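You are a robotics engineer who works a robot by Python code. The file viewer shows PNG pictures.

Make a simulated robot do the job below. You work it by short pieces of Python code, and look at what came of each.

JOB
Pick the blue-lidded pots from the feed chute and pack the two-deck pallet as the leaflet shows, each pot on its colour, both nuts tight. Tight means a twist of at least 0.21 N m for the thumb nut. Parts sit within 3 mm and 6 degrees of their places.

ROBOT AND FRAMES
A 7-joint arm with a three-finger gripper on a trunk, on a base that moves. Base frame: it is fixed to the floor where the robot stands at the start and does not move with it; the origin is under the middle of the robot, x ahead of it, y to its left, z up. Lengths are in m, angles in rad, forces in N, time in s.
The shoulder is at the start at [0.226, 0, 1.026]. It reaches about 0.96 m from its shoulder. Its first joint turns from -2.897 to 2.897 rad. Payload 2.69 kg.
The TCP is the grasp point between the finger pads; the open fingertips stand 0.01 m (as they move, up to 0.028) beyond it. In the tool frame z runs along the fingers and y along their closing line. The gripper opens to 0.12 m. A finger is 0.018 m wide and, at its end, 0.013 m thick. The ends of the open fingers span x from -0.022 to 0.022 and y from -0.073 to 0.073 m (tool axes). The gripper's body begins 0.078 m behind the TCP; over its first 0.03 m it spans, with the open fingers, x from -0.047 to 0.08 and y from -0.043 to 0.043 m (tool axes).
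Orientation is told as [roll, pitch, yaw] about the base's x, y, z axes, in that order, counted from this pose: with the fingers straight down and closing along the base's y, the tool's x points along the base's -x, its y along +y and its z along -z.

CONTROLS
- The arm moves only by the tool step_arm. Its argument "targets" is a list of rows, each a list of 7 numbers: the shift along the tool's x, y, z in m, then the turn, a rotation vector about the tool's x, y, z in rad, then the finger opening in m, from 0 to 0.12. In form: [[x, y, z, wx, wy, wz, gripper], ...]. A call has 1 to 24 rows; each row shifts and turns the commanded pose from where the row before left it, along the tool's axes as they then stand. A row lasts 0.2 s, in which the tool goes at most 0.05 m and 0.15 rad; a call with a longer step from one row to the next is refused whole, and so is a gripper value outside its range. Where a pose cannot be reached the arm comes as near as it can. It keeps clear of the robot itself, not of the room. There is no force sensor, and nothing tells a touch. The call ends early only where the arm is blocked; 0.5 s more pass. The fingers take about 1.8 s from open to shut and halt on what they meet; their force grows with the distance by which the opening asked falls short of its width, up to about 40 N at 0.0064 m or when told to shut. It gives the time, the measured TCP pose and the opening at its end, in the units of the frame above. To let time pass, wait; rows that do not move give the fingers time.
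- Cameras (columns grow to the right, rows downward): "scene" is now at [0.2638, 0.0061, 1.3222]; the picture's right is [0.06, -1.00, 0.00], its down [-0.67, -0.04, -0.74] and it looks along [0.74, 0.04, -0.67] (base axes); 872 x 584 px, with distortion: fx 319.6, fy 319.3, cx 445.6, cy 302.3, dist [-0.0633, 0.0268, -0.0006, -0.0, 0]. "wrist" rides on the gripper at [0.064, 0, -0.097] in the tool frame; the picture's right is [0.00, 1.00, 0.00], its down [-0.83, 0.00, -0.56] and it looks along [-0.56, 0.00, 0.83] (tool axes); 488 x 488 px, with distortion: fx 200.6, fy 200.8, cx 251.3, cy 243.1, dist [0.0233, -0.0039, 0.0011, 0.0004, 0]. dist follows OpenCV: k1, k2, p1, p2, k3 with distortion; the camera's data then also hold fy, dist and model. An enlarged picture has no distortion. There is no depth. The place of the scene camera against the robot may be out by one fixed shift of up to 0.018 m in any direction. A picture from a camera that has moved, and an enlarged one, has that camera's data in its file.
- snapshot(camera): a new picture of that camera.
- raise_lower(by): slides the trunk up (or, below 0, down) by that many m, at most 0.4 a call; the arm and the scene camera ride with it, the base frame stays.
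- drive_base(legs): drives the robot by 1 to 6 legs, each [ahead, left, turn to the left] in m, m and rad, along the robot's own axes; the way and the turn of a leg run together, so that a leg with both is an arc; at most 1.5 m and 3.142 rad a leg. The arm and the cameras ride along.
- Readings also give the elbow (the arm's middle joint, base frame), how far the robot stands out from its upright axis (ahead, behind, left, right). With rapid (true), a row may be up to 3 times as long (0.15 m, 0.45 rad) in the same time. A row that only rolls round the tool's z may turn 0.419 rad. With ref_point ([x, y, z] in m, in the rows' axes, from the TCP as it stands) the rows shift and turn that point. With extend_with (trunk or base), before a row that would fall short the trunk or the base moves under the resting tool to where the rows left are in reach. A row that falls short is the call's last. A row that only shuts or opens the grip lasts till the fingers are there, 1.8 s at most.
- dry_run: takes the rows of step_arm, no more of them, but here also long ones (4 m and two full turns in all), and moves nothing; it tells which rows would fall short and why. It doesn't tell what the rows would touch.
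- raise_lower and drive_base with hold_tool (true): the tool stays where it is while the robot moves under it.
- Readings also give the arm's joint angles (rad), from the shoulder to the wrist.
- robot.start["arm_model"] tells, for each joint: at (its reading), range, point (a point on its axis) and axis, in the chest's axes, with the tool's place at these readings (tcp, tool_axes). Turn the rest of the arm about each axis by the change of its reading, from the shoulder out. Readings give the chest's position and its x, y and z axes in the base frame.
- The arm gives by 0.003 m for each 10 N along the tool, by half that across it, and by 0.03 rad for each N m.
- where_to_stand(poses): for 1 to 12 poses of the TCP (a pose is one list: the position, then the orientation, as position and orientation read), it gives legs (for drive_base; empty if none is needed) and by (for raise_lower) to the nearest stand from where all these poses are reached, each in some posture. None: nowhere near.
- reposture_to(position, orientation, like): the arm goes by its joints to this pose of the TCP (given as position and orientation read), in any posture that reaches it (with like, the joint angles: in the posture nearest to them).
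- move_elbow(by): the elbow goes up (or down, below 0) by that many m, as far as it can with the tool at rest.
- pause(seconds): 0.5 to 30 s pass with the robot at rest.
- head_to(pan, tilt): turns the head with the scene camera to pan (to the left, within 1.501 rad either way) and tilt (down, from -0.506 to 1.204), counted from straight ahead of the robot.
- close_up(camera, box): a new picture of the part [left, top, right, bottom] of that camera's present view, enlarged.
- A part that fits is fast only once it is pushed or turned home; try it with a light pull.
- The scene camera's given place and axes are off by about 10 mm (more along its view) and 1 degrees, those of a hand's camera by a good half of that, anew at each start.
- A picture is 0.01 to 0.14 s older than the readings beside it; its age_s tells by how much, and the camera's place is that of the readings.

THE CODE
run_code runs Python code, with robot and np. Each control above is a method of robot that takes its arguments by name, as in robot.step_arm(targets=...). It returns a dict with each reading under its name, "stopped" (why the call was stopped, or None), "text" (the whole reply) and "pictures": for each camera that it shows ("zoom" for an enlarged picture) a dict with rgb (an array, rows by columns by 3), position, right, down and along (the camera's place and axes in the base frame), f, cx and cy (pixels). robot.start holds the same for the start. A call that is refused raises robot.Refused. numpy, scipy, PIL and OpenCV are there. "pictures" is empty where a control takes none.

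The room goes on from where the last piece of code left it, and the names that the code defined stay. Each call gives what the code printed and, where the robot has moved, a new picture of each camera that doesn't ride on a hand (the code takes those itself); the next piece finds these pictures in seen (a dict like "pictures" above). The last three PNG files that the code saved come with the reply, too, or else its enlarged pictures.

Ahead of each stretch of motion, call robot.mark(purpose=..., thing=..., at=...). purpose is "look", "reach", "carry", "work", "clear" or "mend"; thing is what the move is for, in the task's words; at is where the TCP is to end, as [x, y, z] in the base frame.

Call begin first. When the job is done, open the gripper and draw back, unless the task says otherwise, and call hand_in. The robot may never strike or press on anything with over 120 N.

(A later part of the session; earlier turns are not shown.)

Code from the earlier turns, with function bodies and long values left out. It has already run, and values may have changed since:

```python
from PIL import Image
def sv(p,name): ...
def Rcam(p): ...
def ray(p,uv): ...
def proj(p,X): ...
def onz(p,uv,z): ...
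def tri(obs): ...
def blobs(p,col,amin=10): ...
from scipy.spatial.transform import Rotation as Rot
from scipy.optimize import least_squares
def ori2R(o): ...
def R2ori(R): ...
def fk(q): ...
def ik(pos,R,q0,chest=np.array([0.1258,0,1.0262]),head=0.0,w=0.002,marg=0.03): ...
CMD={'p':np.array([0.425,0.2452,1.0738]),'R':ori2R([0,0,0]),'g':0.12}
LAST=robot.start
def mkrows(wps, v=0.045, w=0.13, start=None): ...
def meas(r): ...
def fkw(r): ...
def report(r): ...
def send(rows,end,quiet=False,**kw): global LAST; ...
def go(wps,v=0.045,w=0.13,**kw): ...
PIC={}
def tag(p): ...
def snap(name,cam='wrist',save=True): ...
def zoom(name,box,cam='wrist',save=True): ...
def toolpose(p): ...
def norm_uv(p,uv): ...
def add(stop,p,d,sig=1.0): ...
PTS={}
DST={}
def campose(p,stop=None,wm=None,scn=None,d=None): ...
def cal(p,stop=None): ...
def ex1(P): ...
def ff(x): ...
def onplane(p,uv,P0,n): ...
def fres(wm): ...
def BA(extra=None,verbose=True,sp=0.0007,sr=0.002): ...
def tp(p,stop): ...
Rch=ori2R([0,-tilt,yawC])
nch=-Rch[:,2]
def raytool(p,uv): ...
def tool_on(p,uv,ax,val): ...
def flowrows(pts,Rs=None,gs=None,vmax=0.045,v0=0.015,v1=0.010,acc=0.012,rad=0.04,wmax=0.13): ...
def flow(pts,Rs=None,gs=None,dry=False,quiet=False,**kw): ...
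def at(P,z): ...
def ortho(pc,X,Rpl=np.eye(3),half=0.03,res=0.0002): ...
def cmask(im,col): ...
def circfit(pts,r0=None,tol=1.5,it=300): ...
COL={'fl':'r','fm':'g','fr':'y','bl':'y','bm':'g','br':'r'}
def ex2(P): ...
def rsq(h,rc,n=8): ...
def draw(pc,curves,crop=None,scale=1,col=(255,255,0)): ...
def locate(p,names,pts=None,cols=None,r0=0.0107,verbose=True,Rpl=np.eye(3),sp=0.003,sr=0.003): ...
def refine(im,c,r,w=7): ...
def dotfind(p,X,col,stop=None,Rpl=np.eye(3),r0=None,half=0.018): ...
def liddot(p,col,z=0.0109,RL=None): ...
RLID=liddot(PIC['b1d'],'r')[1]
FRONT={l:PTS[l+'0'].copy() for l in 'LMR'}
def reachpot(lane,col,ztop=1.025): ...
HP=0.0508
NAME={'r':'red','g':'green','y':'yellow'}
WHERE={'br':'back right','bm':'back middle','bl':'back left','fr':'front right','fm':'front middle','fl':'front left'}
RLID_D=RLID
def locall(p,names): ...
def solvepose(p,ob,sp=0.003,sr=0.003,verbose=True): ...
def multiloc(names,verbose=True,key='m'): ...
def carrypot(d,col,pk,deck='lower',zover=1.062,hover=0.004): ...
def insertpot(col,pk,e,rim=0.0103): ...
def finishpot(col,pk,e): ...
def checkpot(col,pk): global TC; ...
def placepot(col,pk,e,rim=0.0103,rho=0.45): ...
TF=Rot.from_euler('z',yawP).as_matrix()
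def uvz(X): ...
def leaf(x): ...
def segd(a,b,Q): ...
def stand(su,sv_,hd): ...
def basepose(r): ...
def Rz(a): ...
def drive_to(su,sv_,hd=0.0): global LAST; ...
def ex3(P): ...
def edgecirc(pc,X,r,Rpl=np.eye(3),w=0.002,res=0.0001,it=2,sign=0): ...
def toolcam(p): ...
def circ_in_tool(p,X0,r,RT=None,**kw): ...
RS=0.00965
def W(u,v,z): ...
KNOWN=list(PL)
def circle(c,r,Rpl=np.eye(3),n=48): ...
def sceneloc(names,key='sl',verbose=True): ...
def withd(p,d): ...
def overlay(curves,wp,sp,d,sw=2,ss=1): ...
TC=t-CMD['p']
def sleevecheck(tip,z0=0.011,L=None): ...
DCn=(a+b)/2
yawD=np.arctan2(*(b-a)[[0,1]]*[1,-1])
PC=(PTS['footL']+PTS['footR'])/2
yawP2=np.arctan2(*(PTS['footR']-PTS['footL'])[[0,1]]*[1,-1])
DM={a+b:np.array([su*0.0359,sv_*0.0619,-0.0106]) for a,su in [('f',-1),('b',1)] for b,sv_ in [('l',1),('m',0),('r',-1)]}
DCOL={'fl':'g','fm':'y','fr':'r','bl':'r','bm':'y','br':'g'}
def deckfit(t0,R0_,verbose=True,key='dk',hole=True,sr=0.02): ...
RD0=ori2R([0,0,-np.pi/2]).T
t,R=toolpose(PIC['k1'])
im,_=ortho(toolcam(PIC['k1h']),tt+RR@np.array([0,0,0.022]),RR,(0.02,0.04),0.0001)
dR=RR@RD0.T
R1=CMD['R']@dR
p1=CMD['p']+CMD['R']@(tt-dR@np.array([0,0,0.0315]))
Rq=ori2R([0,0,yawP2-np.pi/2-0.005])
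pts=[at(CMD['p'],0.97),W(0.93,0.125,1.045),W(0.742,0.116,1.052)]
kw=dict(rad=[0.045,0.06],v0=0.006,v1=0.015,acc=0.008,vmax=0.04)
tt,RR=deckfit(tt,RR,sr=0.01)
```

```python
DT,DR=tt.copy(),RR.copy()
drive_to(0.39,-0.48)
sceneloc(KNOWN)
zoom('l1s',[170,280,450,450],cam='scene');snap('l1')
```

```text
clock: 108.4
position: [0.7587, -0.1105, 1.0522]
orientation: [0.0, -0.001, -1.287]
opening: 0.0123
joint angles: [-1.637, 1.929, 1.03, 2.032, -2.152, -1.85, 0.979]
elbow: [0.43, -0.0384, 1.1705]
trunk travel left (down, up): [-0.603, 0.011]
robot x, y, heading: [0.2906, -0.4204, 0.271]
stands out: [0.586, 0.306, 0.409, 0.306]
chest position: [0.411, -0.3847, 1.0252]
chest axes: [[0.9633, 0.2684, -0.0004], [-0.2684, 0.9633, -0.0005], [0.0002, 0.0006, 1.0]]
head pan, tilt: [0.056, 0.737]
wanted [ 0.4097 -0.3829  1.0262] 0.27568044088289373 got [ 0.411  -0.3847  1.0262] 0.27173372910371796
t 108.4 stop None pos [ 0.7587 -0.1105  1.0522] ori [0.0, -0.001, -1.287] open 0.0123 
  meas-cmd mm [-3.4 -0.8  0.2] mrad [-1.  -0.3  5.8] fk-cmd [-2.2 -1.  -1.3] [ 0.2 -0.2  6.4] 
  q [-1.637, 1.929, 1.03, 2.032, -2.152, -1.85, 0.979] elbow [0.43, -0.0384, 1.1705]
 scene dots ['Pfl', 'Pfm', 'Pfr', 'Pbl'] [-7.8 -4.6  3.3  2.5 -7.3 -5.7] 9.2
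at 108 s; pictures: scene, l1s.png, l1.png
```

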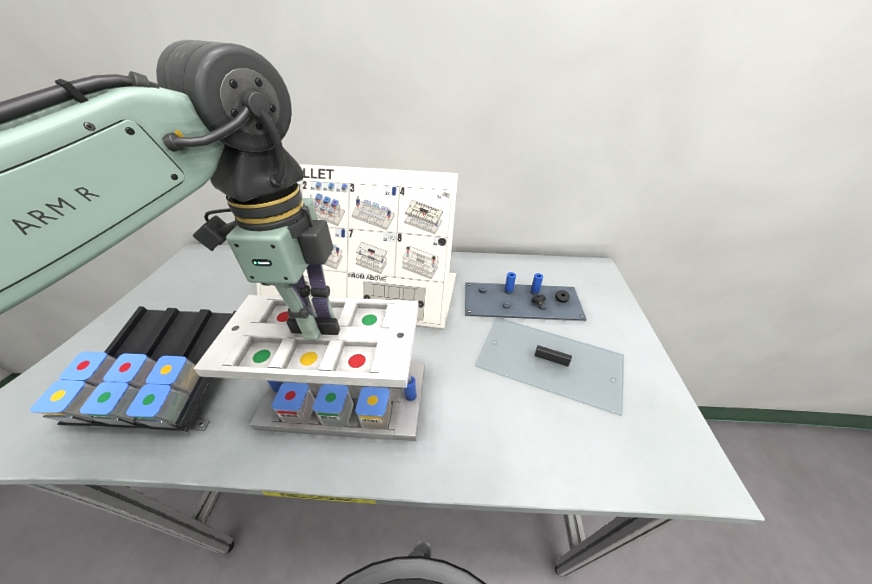

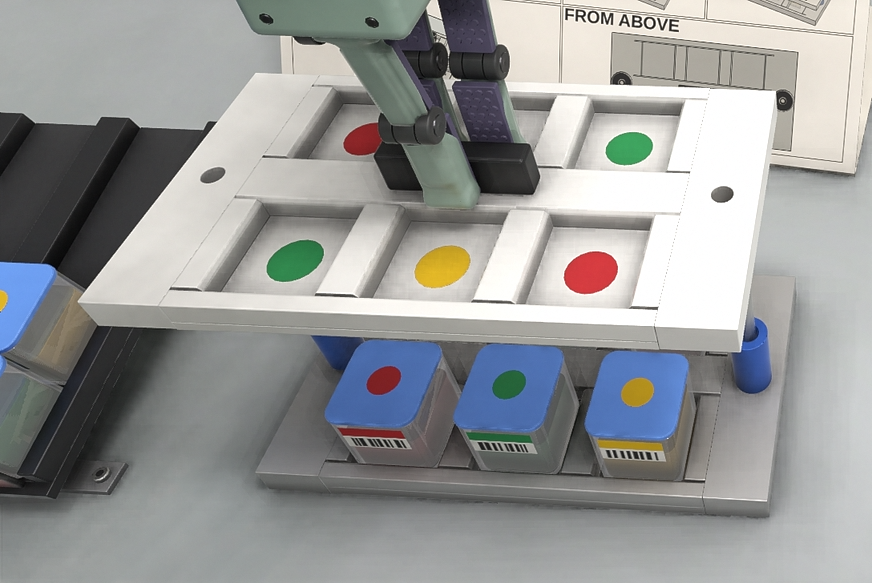

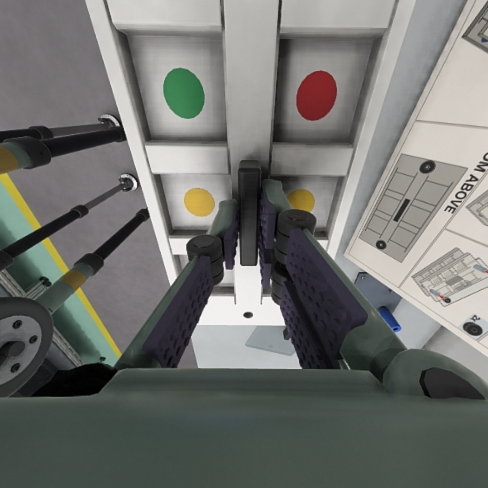

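```python
FR=['Pfl','Pfm','Pfr']
def scenedeck(tw,Rw,verbose=True,ks=('fl','fm','fr','br','bl','hL','hR')):
    full=PIC['sl'];pc=cal(full,'now');ob=[]
    for k in ks:
        X=tw+Rw@DM[k];uv=proj(pc,X)[0];z=zoom('sd'+k,[uv[0]-45,uv[1]-30,uv[0]+45,uv[1]+30],'scene',save=False)
        if k[0]=='h':
            f=edgecirc(cal(z,'now'),X,0.0049,Rw,w=0.003)
            if f is not None and f[2]>0.6: ob.append((k,norm_uv(z,proj(cal(z,'now'),f[0])[0]),f[2]))
        else:
            f=dotfind(z,X,DCOL[k],'now',Rpl=Rw,r0=0.0109)
            if f is not None and f[3]>0.55: ob.append((k,norm_uv(z,f[1]),f[3]))
    o=pc['position'];Rc=Rcam(pc)
    def f(d):
        tt=tw+d[:3];RR=Rot.from_rotvec(d[3:]).as_matrix()@Rw;res=[d[:3]/[0.003,0.003,0.0007],d[3:]/0.004]
        for k,xy,cv_ in ob:
            c=Rc.T@(tt+RR@DM[k]-o);res.append((c[:2]/c[2]-xy)*c[2]/(0.00015/cv_**2))
        return np.concatenate(res)
    s=least_squares(f,np.zeros(6),x_scale=1e-3);d=s.x
    if verbose: print(' scene deck',[o_[0] for o_ in ob],'d',(d*1e3).round(1),'res',np.abs(s.fun[6:]).max().round(1))
    return tw+d[:3],Rot.from_rotvec(d[3:]).as_matrix()@Rw
def deckcheck():
    sceneloc(FR);p=snap('l1',save=False);t,R=toolpose(p);dn=DST['now']
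    tw,Rw=scenedeck(t+R@DT,R@DR)
    for h,k in [('hL','tipL'),('hR','tipR')]:
        X=tw+Rw@(DM[h]-[0,0,0.018]);print(h,'rod minus hole (u,v,z) mm',(PTS[k]-X)@TF*1e3)
    print('deck rot vs pallet',(Rot.from_matrix(Rw@Rz(yawP2).T).as_rotvec()*1e3).round(1),'deck centre - cmd',(tw-CMD['p']-CMD['R']@DT)*1e3)
    return tw,Rw
tw,Rw=deckcheck()
z=zoom('l1t',[460,262,595,335],cam='scene',save=False)
Image.fromarray(draw(cal(z,'now'),[PTS[k][None] for k in ['t1','t2','t3','s3','s4','n1','n2']])).save('o1.png')
z=zoom('l1p',[240,370,430,450],cam='scene',save=False)
Image.fromarray(draw(cal(z,'now'),[circle(at(PTS['footR'],zz),RS) for zz in [0.867,0.9105]]+[PTS['c1'][None],PTS['c1b'][None]])).save('o2.png')
```

```text
scene dots ['Pfl', 'Pfm', 'Pfr'] [-1.4 -2.3  1.3 -0.8  0.3  1.5] 0.9
 scene deck ['fl', 'fm', 'fr', 'br', 'bl', 'hL', 'hR'] d [-0.5 -0.8  0.8 -0.5 -0.3  1. ] res 1.0
hL rod minus hole (u,v,z) mm [  7.1961  -2.3566 -21.3261]
hR rod minus hole (u,v,z) mm [  5.3457  -2.5283 -21.936 ]
deck rot vs pallet [-1.7 -2.1  8. ] deck centre - cmd [-3.0494 -1.9073  0.0052]
at 108 s; pictures: o1.png, o2.png
```

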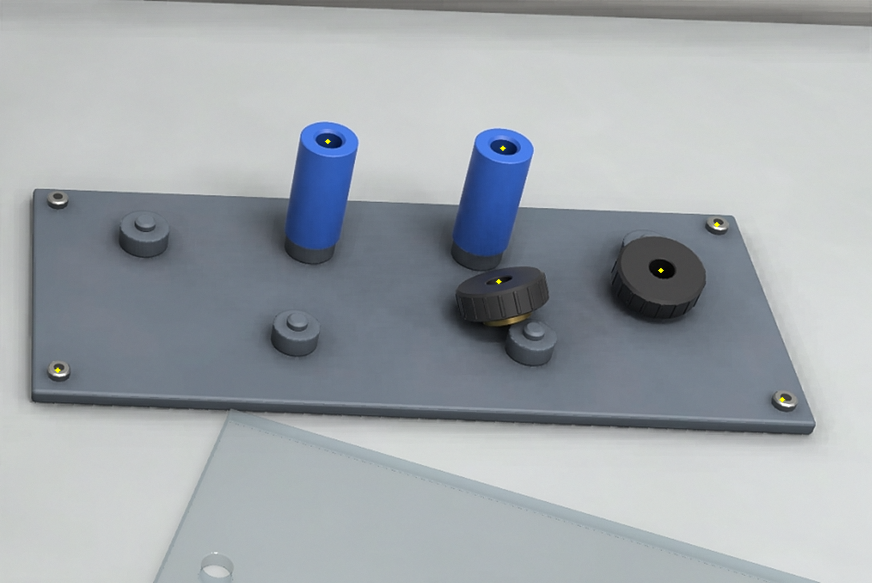

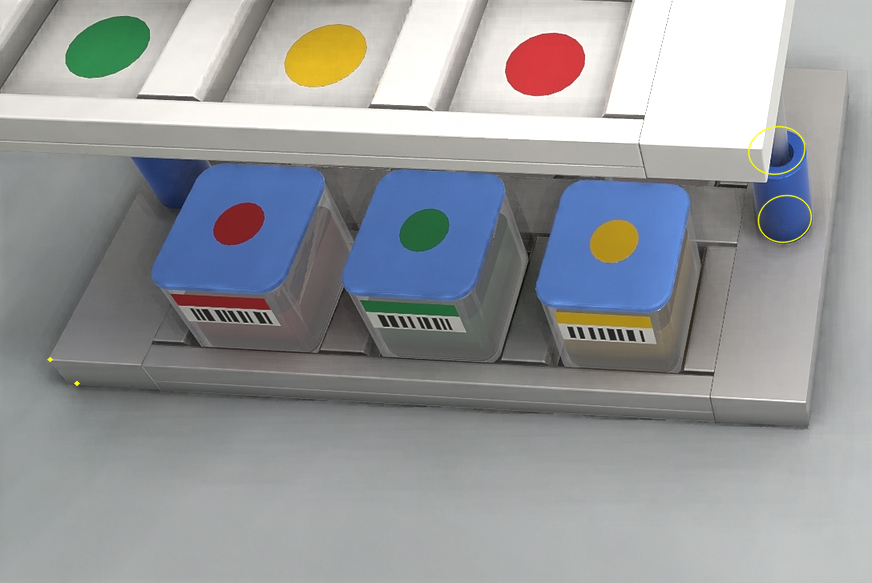

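```python
RC=(PTS['tipL']+PTS['tipR'])/2
def deckmove(tw,Rw,zbot,gain=1.0,v=0.006,rot=True):
    dR=Rot.from_rotvec(Rot.from_matrix(Rz(yawP2)@Rw.T).as_rotvec()*(gain if rot else 0)).as_matrix()
    e=at(RC,zbot+0.018)-tw;e[:2]*=gain
    R1=dR@CMD['R'];p1=CMD['p']+CMD['R']@DT+e-R1@DT
    return p1,R1
p1,R1=deckmove(tw,Rw,RC[2]+0.004)
go([(at(p1,CMD['p'][2]-0.008),R1,None,0.006),(p1,None,None,0.005)])
tw,Rw=deckcheck()
```

```text
t 109.6 stop None pos [ 0.7675 -0.1104  1.0339] ori [0.001, 0.0, -1.294] open 0.0123 
  meas-cmd mm [-1.4  0.  -0.5] mrad [-1.4 -3.1  6.8] fk-cmd [-2.2 -1.5 -1.1] [-2.5 -2.2  6.3] 
  q [-1.618, 1.904, 1.065, 2.053, -2.117, -1.827, 0.972] elbow [0.4304, -0.0301, 1.1604]
 scene dots ['Pfl', 'Pfm', 'Pfr'] [-1.4 -2.1  1.2 -0.8  0.3  1.6] 0.8
 scene deck ['fl', 'fm', 'fr', 'br', 'bl', 'hL', 'hR'] d [-0.7 -0.5  1.1 -1.  -0.9  0.7] res 0.9
hL rod minus hole (u,v,z) mm [-0.8205 -0.1868 -3.4288]
hR rod minus hole (u,v,z) mm [-0.9608 -0.3459 -3.8269]
deck rot vs pallet [-0.7 -2.2  0.3] deck centre - cmd [-2.3042 -1.3957 -0.367 ]
at 110 s; pictures: scene, 437_zoom.png, 438_zoom.png, 439_zoom.png
```

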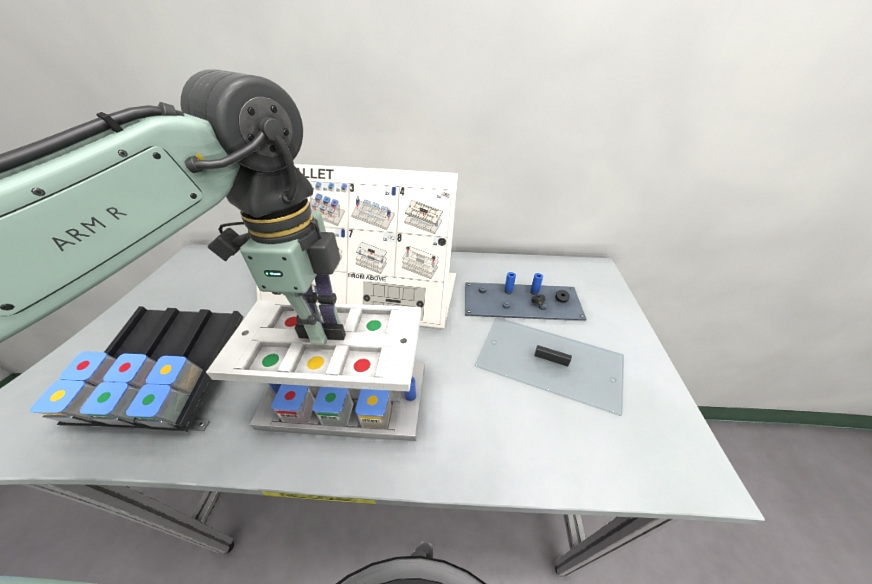

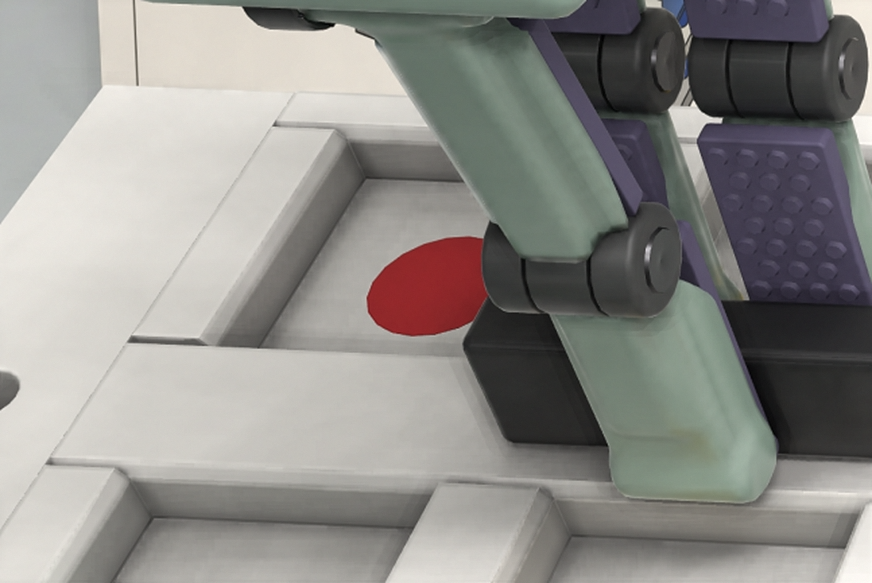

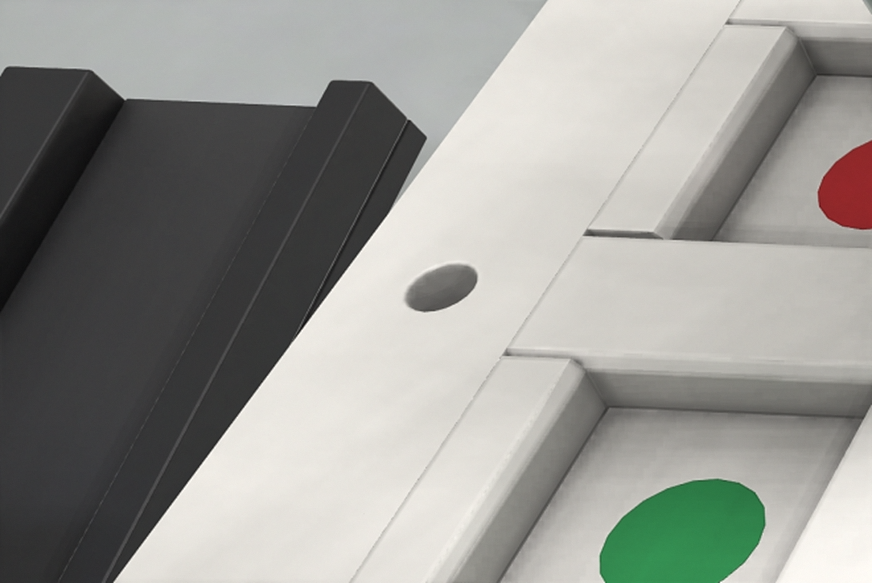

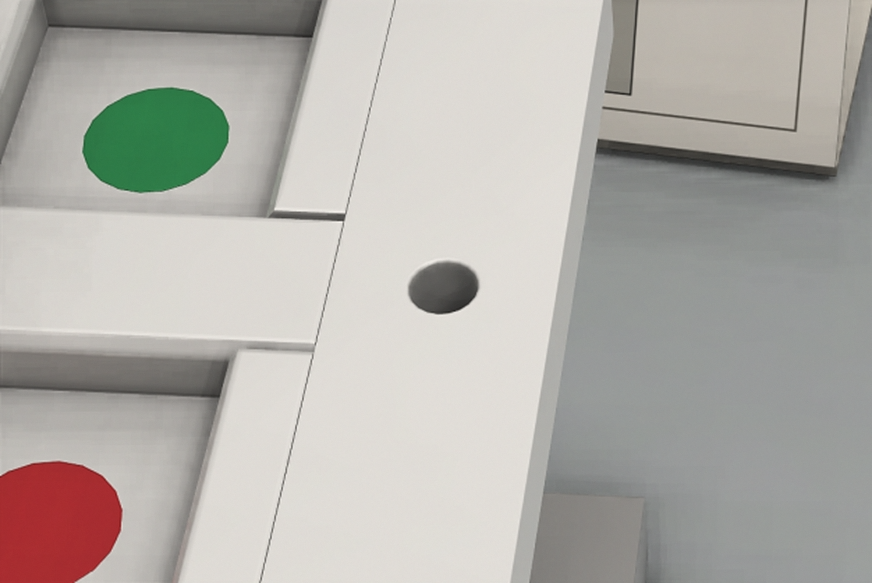

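```python
p1,R1=deckmove(tw,Rw,RC[2]-0.007,gain=0.7,rot=False)
go([(at(p1,CMD['p'][2]-0.002),R1,None,0.003),(p1,None,None,0.003)])
tt,RR=deckfit(DT,DR,sr=0.02);tw,Rw=deckcheck();zoom('l2s',[170,280,450,450],cam='scene')
```

```text
t 110.7 stop None pos [ 0.7656 -0.1122  1.0233] ori [0.001, 0.0, -1.294] open 0.0123 
  meas-cmd mm [-2.8 -1.4 -0.4] mrad [-1.4 -3.1  6.8] fk-cmd [-2.8 -2.  -0. ] [-1.  -4.6  5.5] 
  q [-1.623, 1.888, 1.075, 2.077, -2.101, -1.815, 0.965] elbow [0.4283, -0.0317, 1.1554]
 deck [('fl', 1.0, np.float64(10.87)), ('fm', 1.0, np.float64(10.88)), ('bl', 1.0, np.float64(10.84)), ('hR', 0.94, np.float64(4.92))] res 0.3 centre mm [ 0.6 -0.2 32.3] rot mrad [-0.6 -0.4  1.1]
 scene dots ['Pfl', 'Pfm', 'Pfr'] [-1.4 -2.1  1.2 -0.8  0.3  1.6] 0.8
 scene deck ['fl', 'fm', 'fr', 'br', 'bl', 'hL', 'hR'] d [-0.9 -0.8  0.8 -1.1  0.   1.3] res 1.0
hL rod minus hole (u,v,z) mm [0.8421 0.217  6.6018]
hR rod minus hole (u,v,z) mm [0.7527 0.0579 6.1443]
deck rot vs pallet [-0.8 -2.7  0.1] deck centre - cmd [-3.3067 -1.8834  0.2599]
at 111 s; pictures: scene, l2s.png
```

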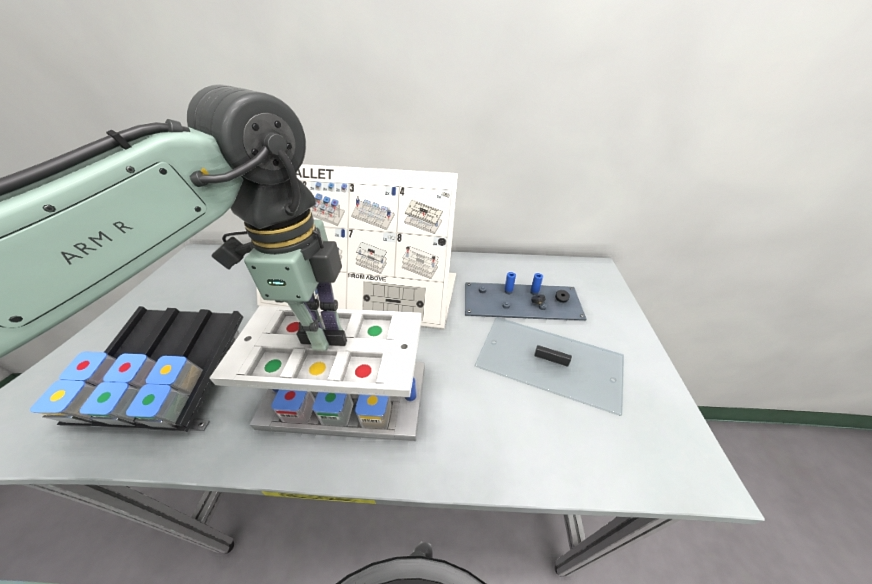

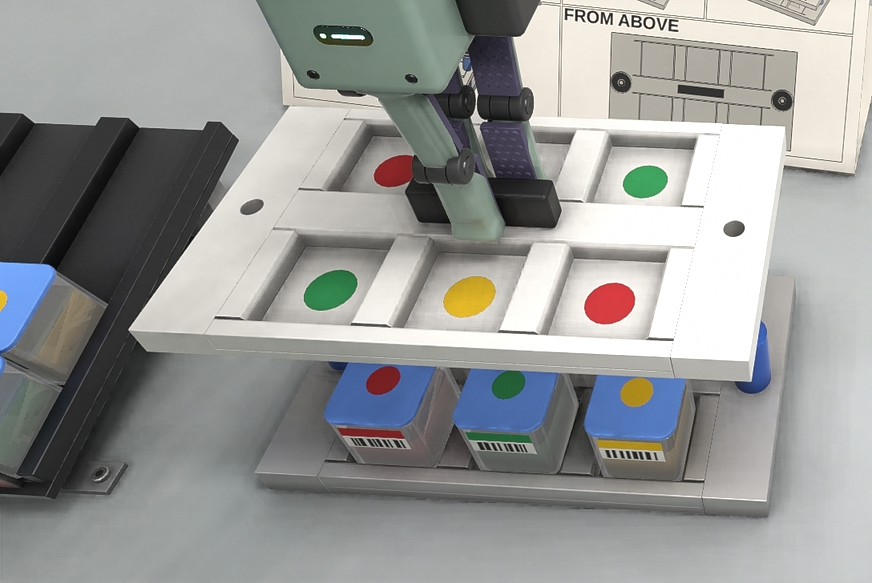

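```python
pc=cal(PIC['l2s'],'now')
# thickness from the front right corner
Xt=onz(pc,(753,363),tw[2]);o,v=ray(pc,(750,380));s_=((Xt-o)[:2]@v[:2])/(v[:2]@v[:2]);print('thick',tw[2]-(o+v*s_)[2])
p1,R1=deckmove(tw,Rw,0.9105+0.0003,gain=0.5,rot=False)
flow([p1],vmax=0.012,v0=0.006,v1=0.003,acc=0.004)
tt,RR=deckfit(DT,DR,sr=0.02);p=PIC['dk'];t,R=toolpose(p);print('deck top z',(t+R@tt)[2]);sv(p,'dk.png');zoom('l3s',[215,320,440,450],cam='scene')
```

```text
thick 0.011959994099635218
t 112.4 stop None pos [ 0.7648 -0.1119  0.9592] ori [0.002, 0.0, -1.295] open 0.0123 
  meas-cmd mm [-4.  -1.3 -1.6] mrad [-1.2 -4.1  5.8] fk-cmd [-2.5 -2.5 -1. ] [-1.7 -3.8  7.6] 
  q [-1.639, 1.81, 1.194, 2.183, -1.986, -1.726, 0.942] elbow [0.4226, -0.0232, 1.1267]
 deck [('fl', 1.0, np.float64(10.87)), ('fm', 1.0, np.float64(10.88)), ('bl', 1.0, np.float64(10.84)), ('hR', 0.72, np.float64(5.01))] res 0.3 centre mm [ 0.6 -0.2 32.3] rot mrad [-0.9 -0.7  1.3]
deck top z 0.9269306150695809
at 112 s; pictures: scene, dk.png, l3s.png
```

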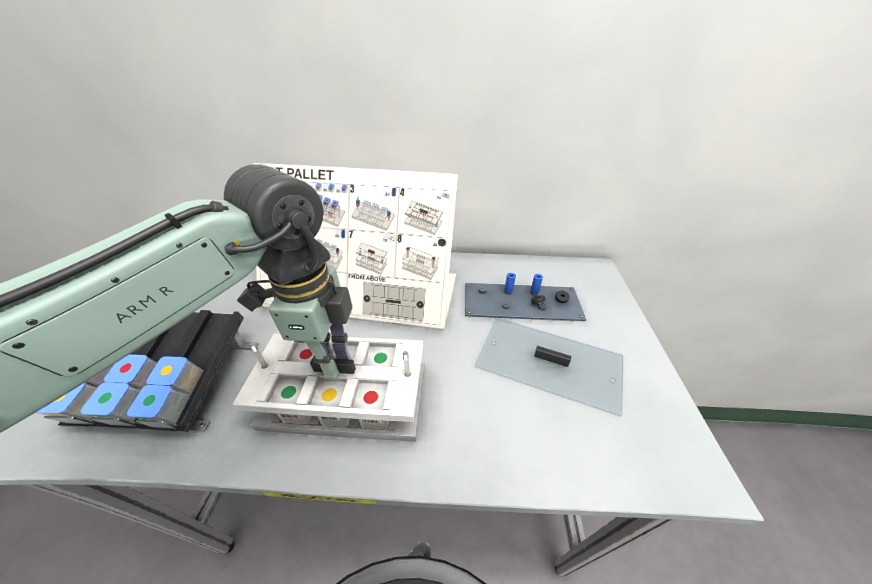

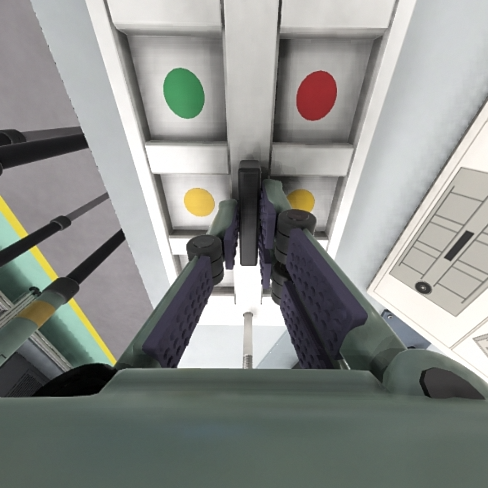

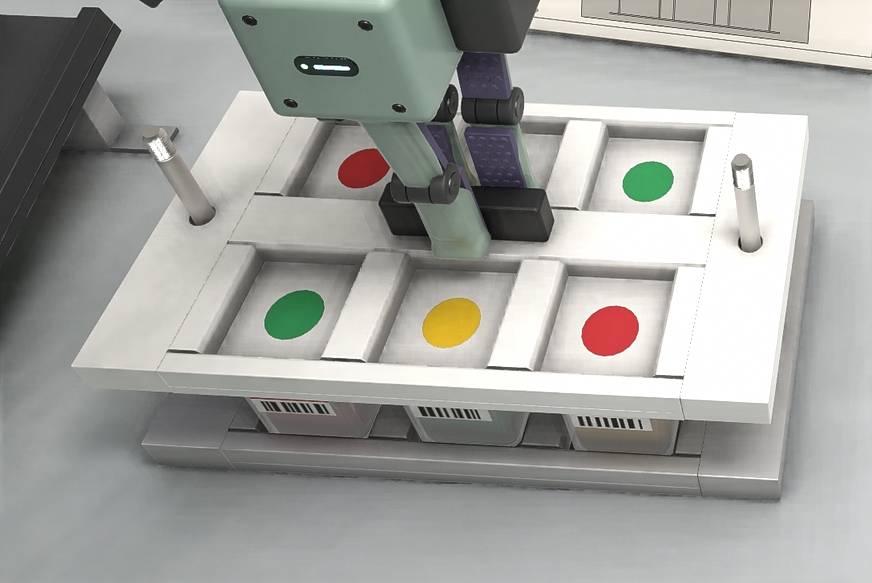

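```python
full=snap('sl','scene',save=False)
tw,Rw=scenedeck(t+R@DT,R@DR)
z=zoom('l3t',[380,400,440,445],cam='scene',save=False)
cur=[]
for th in [0,0.012,0.014,0.016]: cur.append((tw+Rw@np.array([-0.0705,-0.130,-th]))[None])
Image.fromarray(draw(cal(z,'now'),cur)).save('o1.png');print(tw)
```

```text
scene deck ['fl', 'fm', 'fr', 'br', 'bl', 'hL', 'hR'] d [-0.1 -0.2  1.6  1.3 -0.3  1.1] res 0.9
[ 0.7651 -0.112   0.9286]
at 112 s; pictures: o1.png
```

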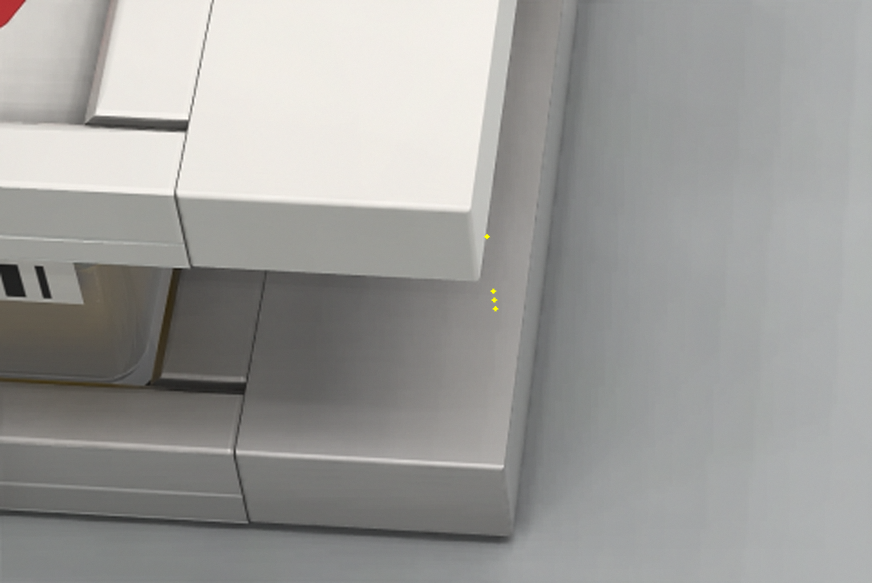

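```python
go([(CMD['p']+[0,0,-0.0025],None,None)])
snap('sl','scene',save=False);p=snap('dk',save=False);t,R=toolpose(p);tw,Rw=scenedeck(t+R@DT,R@DR);print(tw)
robot.mark(purpose='clear',thing='upper deck on the sleeves',at=at(CMD['p'],1.03).tolist())
go([(None,None,0.03)])
tt,RR=deckfit(DT,DR,sr=0.02);snap('sl','scene',save=False);t,R=toolpose(PIC['dk']);tw,Rw=scenedeck(t+R@tt,R@RR);print(tw,t+R@tt,Rot.from_matrix(Rw).as_rotvec(),yawP2)
```

```text
t 113.0 stop None pos [ 0.7659 -0.1125  0.9579] ori [0.001, 0.001, -1.294] open 0.0123 
  meas-cmd mm [-2.9 -1.9 -0.4] mrad [-0.5 -2.8  6.8] fk-cmd [-2.3 -2.2 -0.3] [-1.8 -5.4  8.3] 
  q [-1.639, 1.806, 1.197, 2.185, -1.981, -1.724, 0.941] elbow [0.4218, -0.0191, 1.1247]
 scene deck ['fl', 'fm', 'fr', 'br', 'bl', 'hL', 'hR'] d [-1.3 -0.2  0.9 -0.3 -0.3  0.2] res 0.8
[ 0.7649 -0.1123  0.9262]
t 113.8 stop None pos [ 0.766  -0.1125  0.9579] ori [0.001, 0.0, -1.295] open 0.0294 
  meas-cmd mm [-2.8 -1.9 -0.4] mrad [-1.4 -3.1  5.8] fk-cmd [-2.1 -2.7 -0.7] [-2.4 -3.8  6.8] 
  q [-1.637, 1.806, 1.199, 2.185, -1.981, -1.724, 0.941] elbow [0.4218, -0.0191, 1.1247]
 deck [('fl', 1.0, np.float64(10.87)), ('fm', 0.69, np.float64(10.88)), ('bl', 1.0, np.float64(10.84)), ('hR', 0.72, np.float64(4.98))] res 0.2 centre mm [ 0.6 -0.2 32.3] rot mrad [-0.3 -0.5  1.3]
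 scene deck ['fl', 'fm', 'fr', 'br', 'bl', 'hL', 'hR'] d [-1.1  0.   1.   0.3 -1.1  1.7] res 0.7
[ 0.7651 -0.1122  0.9262] [ 0.7662 -0.1122  0.9252] [-0.0004 -0.0026  0.2782] 0.2786353658553459
at 114 s; pictures: scene, 508_zoom.png, 509_zoom.png, 510_zoom.png
```

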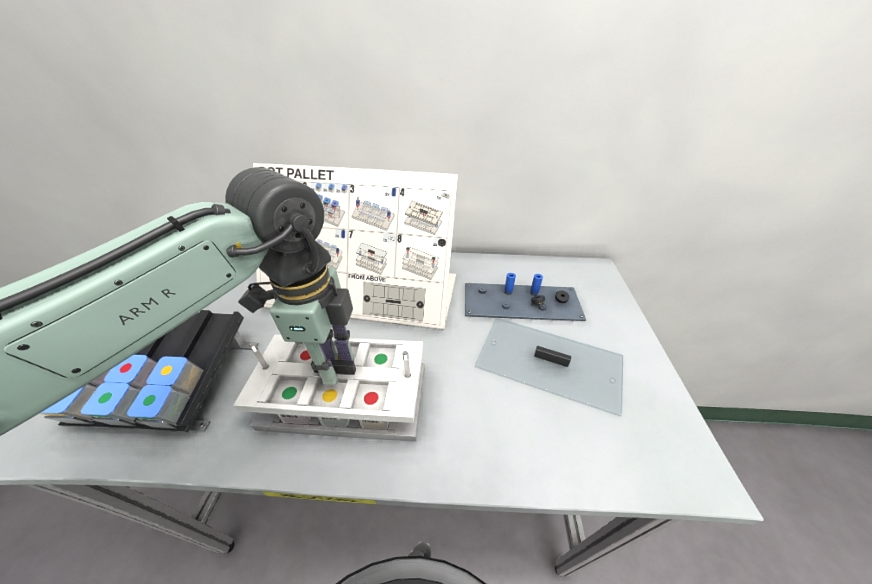

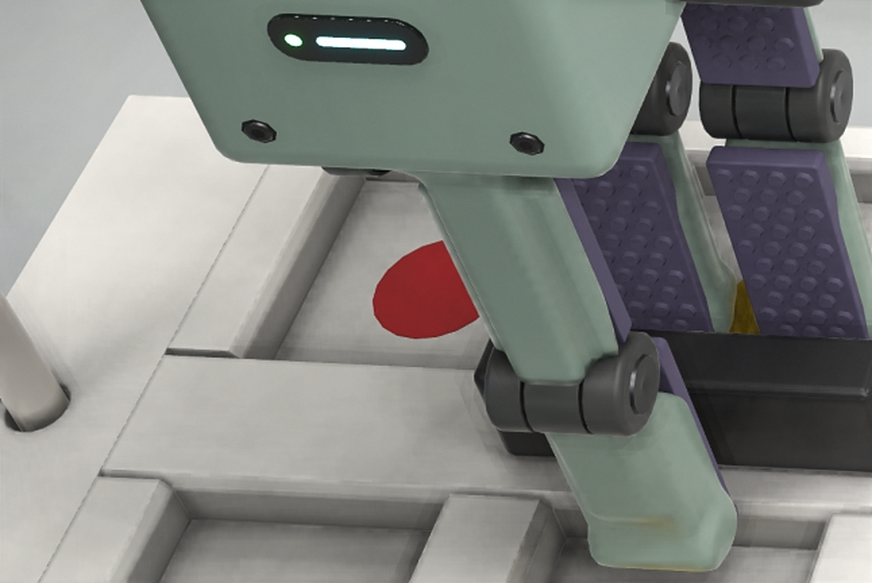

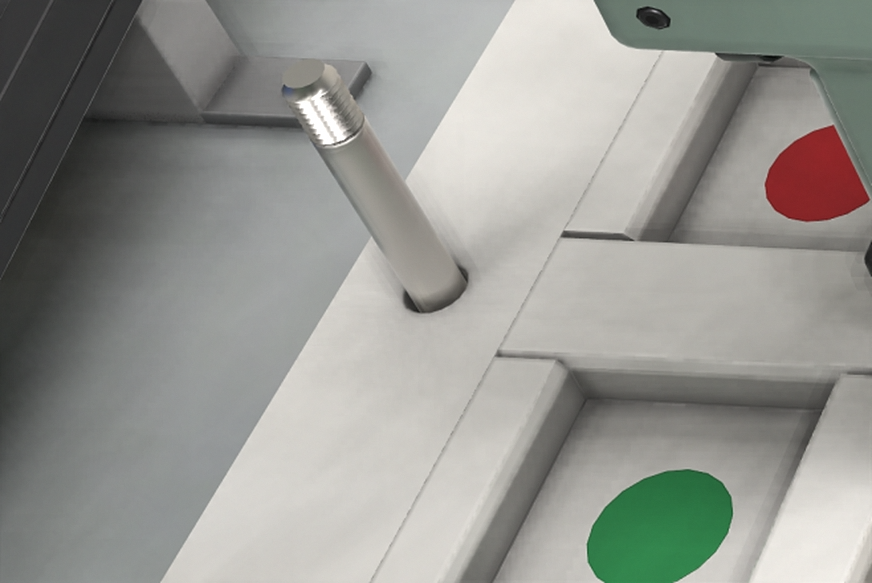

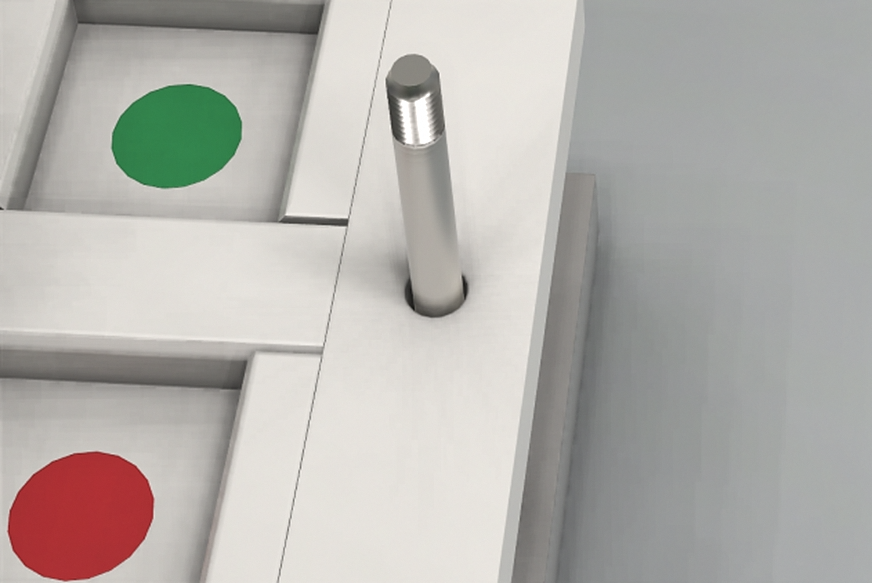

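```python
UC=np.array([0.7654,-0.1120,0.9260])
for k in DCOL: PTS['u'+k]=UC+Rz(yawP2)@DM[k];COL['u'+k]=DCOL[k];WHERE['u'+k]=WHERE[k]
KNOWN=['u'+k for k in DCOL]
CMD['p']=CMD['p']+np.array([-0.0026,-0.0018,-0.0002]);CMD['R']=Rz(0.006)@CMD['R'];MEAN=np.zeros(3)
Rp=ori2R([0,0,yawP2])
for l in 'LMR': FRONT[l]=PTS[l+'0']+TF@np.array([0,-0.0017,0])
def reachpot(lane,col,ztop=1.035,dry=False):
    P=FRONT[lane];p0=CMD['p'].copy()
    top=P+nch*((ztop-P[2])/nch[2]);args=([at(p0,ztop),top,P+nch*0.04,P+nch*0.011],[None,Rch,None,None],[None,0.0535,None,None]);kw=dict(rad=[0.03,0.045,0.01],v0=0.012,v1=0.01,wmax=0.145)
    rows,tr=flowrows(*args,**kw);txt=robot.dry_run(targets=rows[:24])['text']
    if 'every row' not in txt: print(txt);raise RuntimeError('reach')
    robot.mark(purpose='reach',thing=NAME[col]+' pot at the front of the feed chute',at=(P+nch*0.011).tolist())
    flow(*args,**kw)
    p=zoom('pk',[170,150,340,320]);d=liddot(p,col,RL=RLID);print('lid in tool',d*1e3);return d
def carrypot(d,col,pk,deck='upper',zover=1.062,hover=0.004):
    P=PTS[pk];k=pk[-2:]
    pot=np.array([d[0],0,d[2]+HP]);tg=P-Rp@pot-MEAN
    p0=CMD['p'].copy();top=p0+nch*((zover-p0[2])/nch[2])
    args=([p0+nch*0.062,top+[0.012,-0.02,0],at(tg,zover),at(tg,tg[2]+0.035),at(tg,tg[2]+0.0103+hover)],[None,None,Rp,None,None]);kw=dict(rad=[0.008,0.04,0.04,0.008],v0=0.008,v1=0.006,acc=0.009)
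    rows,tr=flowrows(*args,**kw);txt=robot.dry_run(targets=rows[:24])['text']
    if 'every row' not in txt: print(txt);raise RuntimeError('reach')
    robot.mark(purpose='carry',thing=f'{NAME[col]} pot to the {WHERE[k]} pocket of the {deck} deck',at=tg.tolist())
    r=go([(None,None,0.040)],quiet=True);print('grip',r['opening']);assert 0.041<r['opening']<0.045
    flow(*args,**kw)
    return checkpot(col,pk)
d=reachpot('R','g')
```

```text
t 117.6 stop None pos [0.6282 0.1116 0.9373] ori [-0.003, -0.215, 0.278] open 0.0536 
  meas-cmd mm [ 0.6  0.2 -1. ] mrad [-2.3 -2.8  2. ] fk-cmd [-0.8  0.7 -2. ] [-3.8 -1.6  4.3] 
  q [-2.077, 1.674, 1.276, 1.869, -1.799, -1.609, 0.155] elbow [0.28, -0.0802, 1.074]
lid in tool [-0.3127 -0.7633  9.871 ]
at 118 s; pictures: scene, pk.png
```

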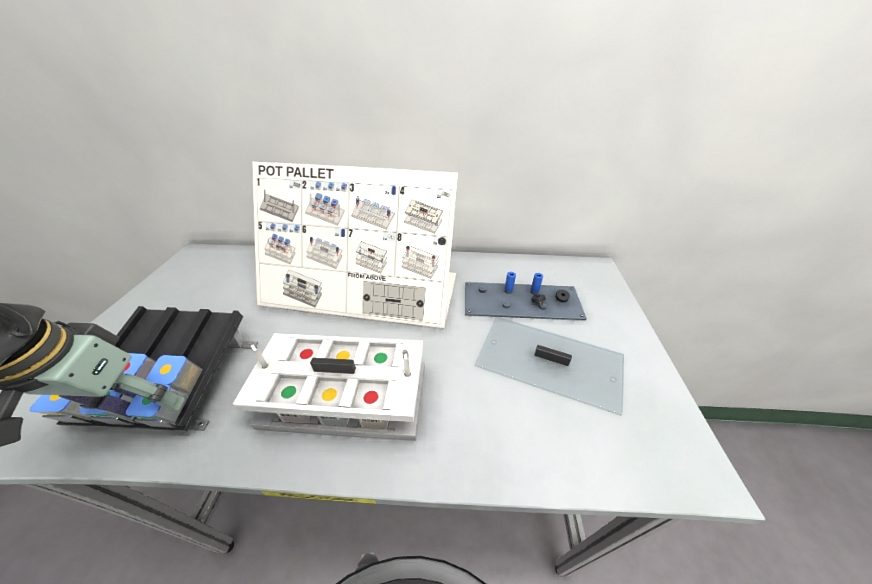

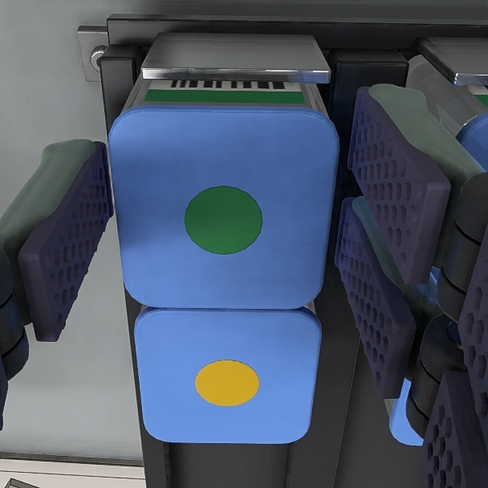

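```python
e=carrypot(d,'g','ubr')
sv(PIC['m'],'m.png');zoom('su',[310,300,440,400],cam='scene')
```

```text
grip 0.0435
t 122.1 stop None pos [ 0.8171 -0.1606  0.9908] ori [-0.001, -0.007, 0.283] open 0.0435 
  meas-cmd mm [0.5 1.1 0.4] mrad [ 1.  -7.   4.4] fk-cmd [1.4 0.7 0.9] [ 1.8 -5.9  4. ] 
  q [-1.442, 1.899, 1.171, 2.103, -2.056, -1.721, -0.777] elbow [0.4917, -0.0228, 1.1597]
 dots ['ufl', 'ufm', 'ufr', 'ubl', 'ubm'] d [-0.3 -0.6  0.7  0.2  1.1  2.1] res 0.3 true-cmd [0.8 0.2 1.5] [ 1.2 -5.   7.7]
 lid in tool [-0.1137 -0.1057  9.7653] err mm [ -0.9275  -0.1005 -15.9062]
at 122 s; pictures: scene, m.png, su.png
```

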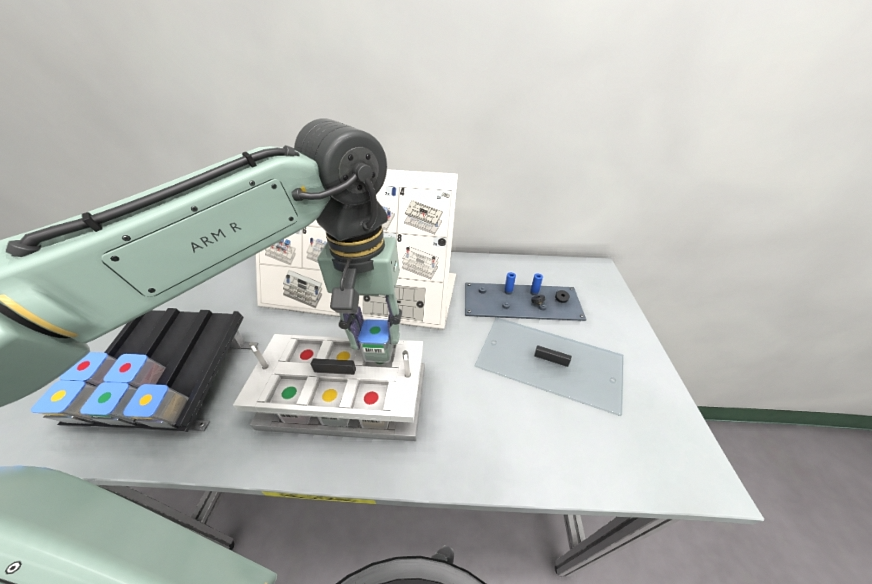

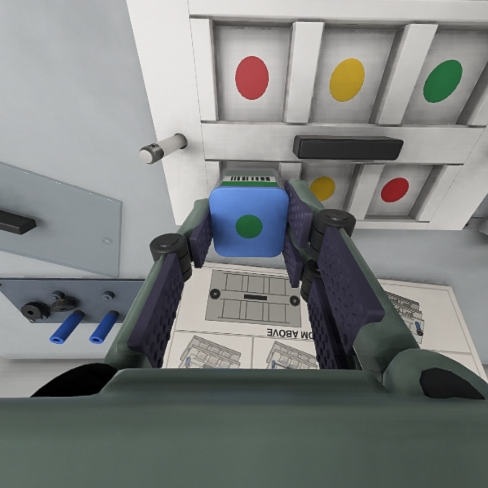

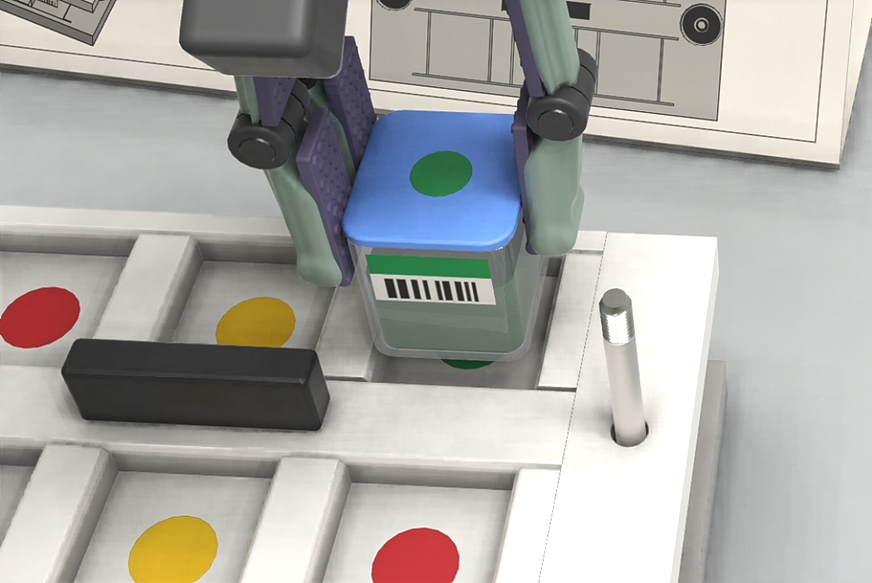

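```python
def placepot(col,pk,e,rim=0.0106,rho=0.5):
    p0=CMD['p'].copy();c=e+(1-rho)*(TC-MEAN);h=-c[2]-rim
    go([(p0+[c[0],c[1],-max(h-0.002,0)],None,None,0.004),(p0+[c[0],c[1],-h-0.002],None,None,0.004),(p0+c+[0,0,0.0002],None,None,0.0045)],quiet=True)
    e=checkpot(col,pk)
    if e[2]<-0.003: print('not down');return False
    robot.mark(purpose='clear',thing=f'{NAME[col]} pot in its pocket',at=at(CMD['p'],1.035).tolist())
    go([(None,None,0.0490)],quiet=True)
    d=liddot(zoom('hd',[200,165,300,265],save=False),col,RL=RLID_D)
    t,R=multiloc([k for k in KNOWN if k!=pk],verbose=False);nm=('Q' if pk[0]=='u' else 'P')+pk[-2:]
    PTS[nm]=t+R@d;COL[nm]=col;print('placed',nm,(PTS[nm]-PTS[pk])*1e3)
    if pk in KNOWN: KNOWN.remove(pk)
    KNOWN.append(nm);return True
MEAN=np.array([0.0004,0.0001,0.0005])
assert placepot('g','ubr',e)
d=reachpot('M','g')
assert abs(d[0])<0.004 and abs(d[1])<0.0032 and abs(d[2]-0.011)<0.004
e=carrypot(d,'g','ufl')
sv(PIC['m'],'m.png');zoom('su',[220,310,430,440],cam='scene')
```

```text
dots ['ufl', 'ufm', 'ufr', 'ubl', 'ubm'] d [-0.5 -0.6  1.3  0.7  0.8  3.2] res 0.3 true-cmd [0.6 0.  1.8] [ 1.2 -3.7  8. ]
 lid in tool [-0.1145 -0.1071  9.7647] err mm [ 0.0299  0.1132 -0.9891]
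placed Qbr [ 0.0778 -0.287  50.4849]
t 127.0 stop None pos [0.6091 0.1765 0.9378] ori [-0.002, -0.21, 0.277] open 0.0537 
  meas-cmd mm [-0.4  1.7 -0.5] mrad [-2.7  2.3  1.2] fk-cmd [-1.4  2.  -0.8] [-3.   1.4  3.9] 
  q [-2.007, 1.651, 1.283, 1.635, -1.745, -1.653, 0.325] elbow [0.3003, -0.0637, 1.0635]
lid in tool [-1.2693 -2.7149 11.3803]
grip 0.0431
t 130.5 stop None pos [ 0.7121 -0.0625  0.9931] ori [-0.003, 0.001, 0.28] open 0.0431 
  meas-cmd mm [-0.1  0.3  1.7] mrad [-3.2  0.1  1.4] fk-cmd [-0.2  0.4  1.8] [-1.5  1.9  3.7] 
  q [-1.833, 1.864, 1.14, 2.117, -2.054, -1.765, -0.407] elbow [0.3611, -0.0496, 1.1433]
 dots ['ufm', 'ufr', 'Qbr'] d [ 0.4 -0.9  0.5 -0.5  0.3  0.6] res 0.1 true-cmd [ 0.2 -0.5  2. ] [-2.5  1.4  4.7]
 lid in tool [-0.7372 -0.1103 11.8711] err mm [  0.7937   1.0446 -15.3006]
at 130 s; pictures: scene, pk.png, m.png, su.png
```

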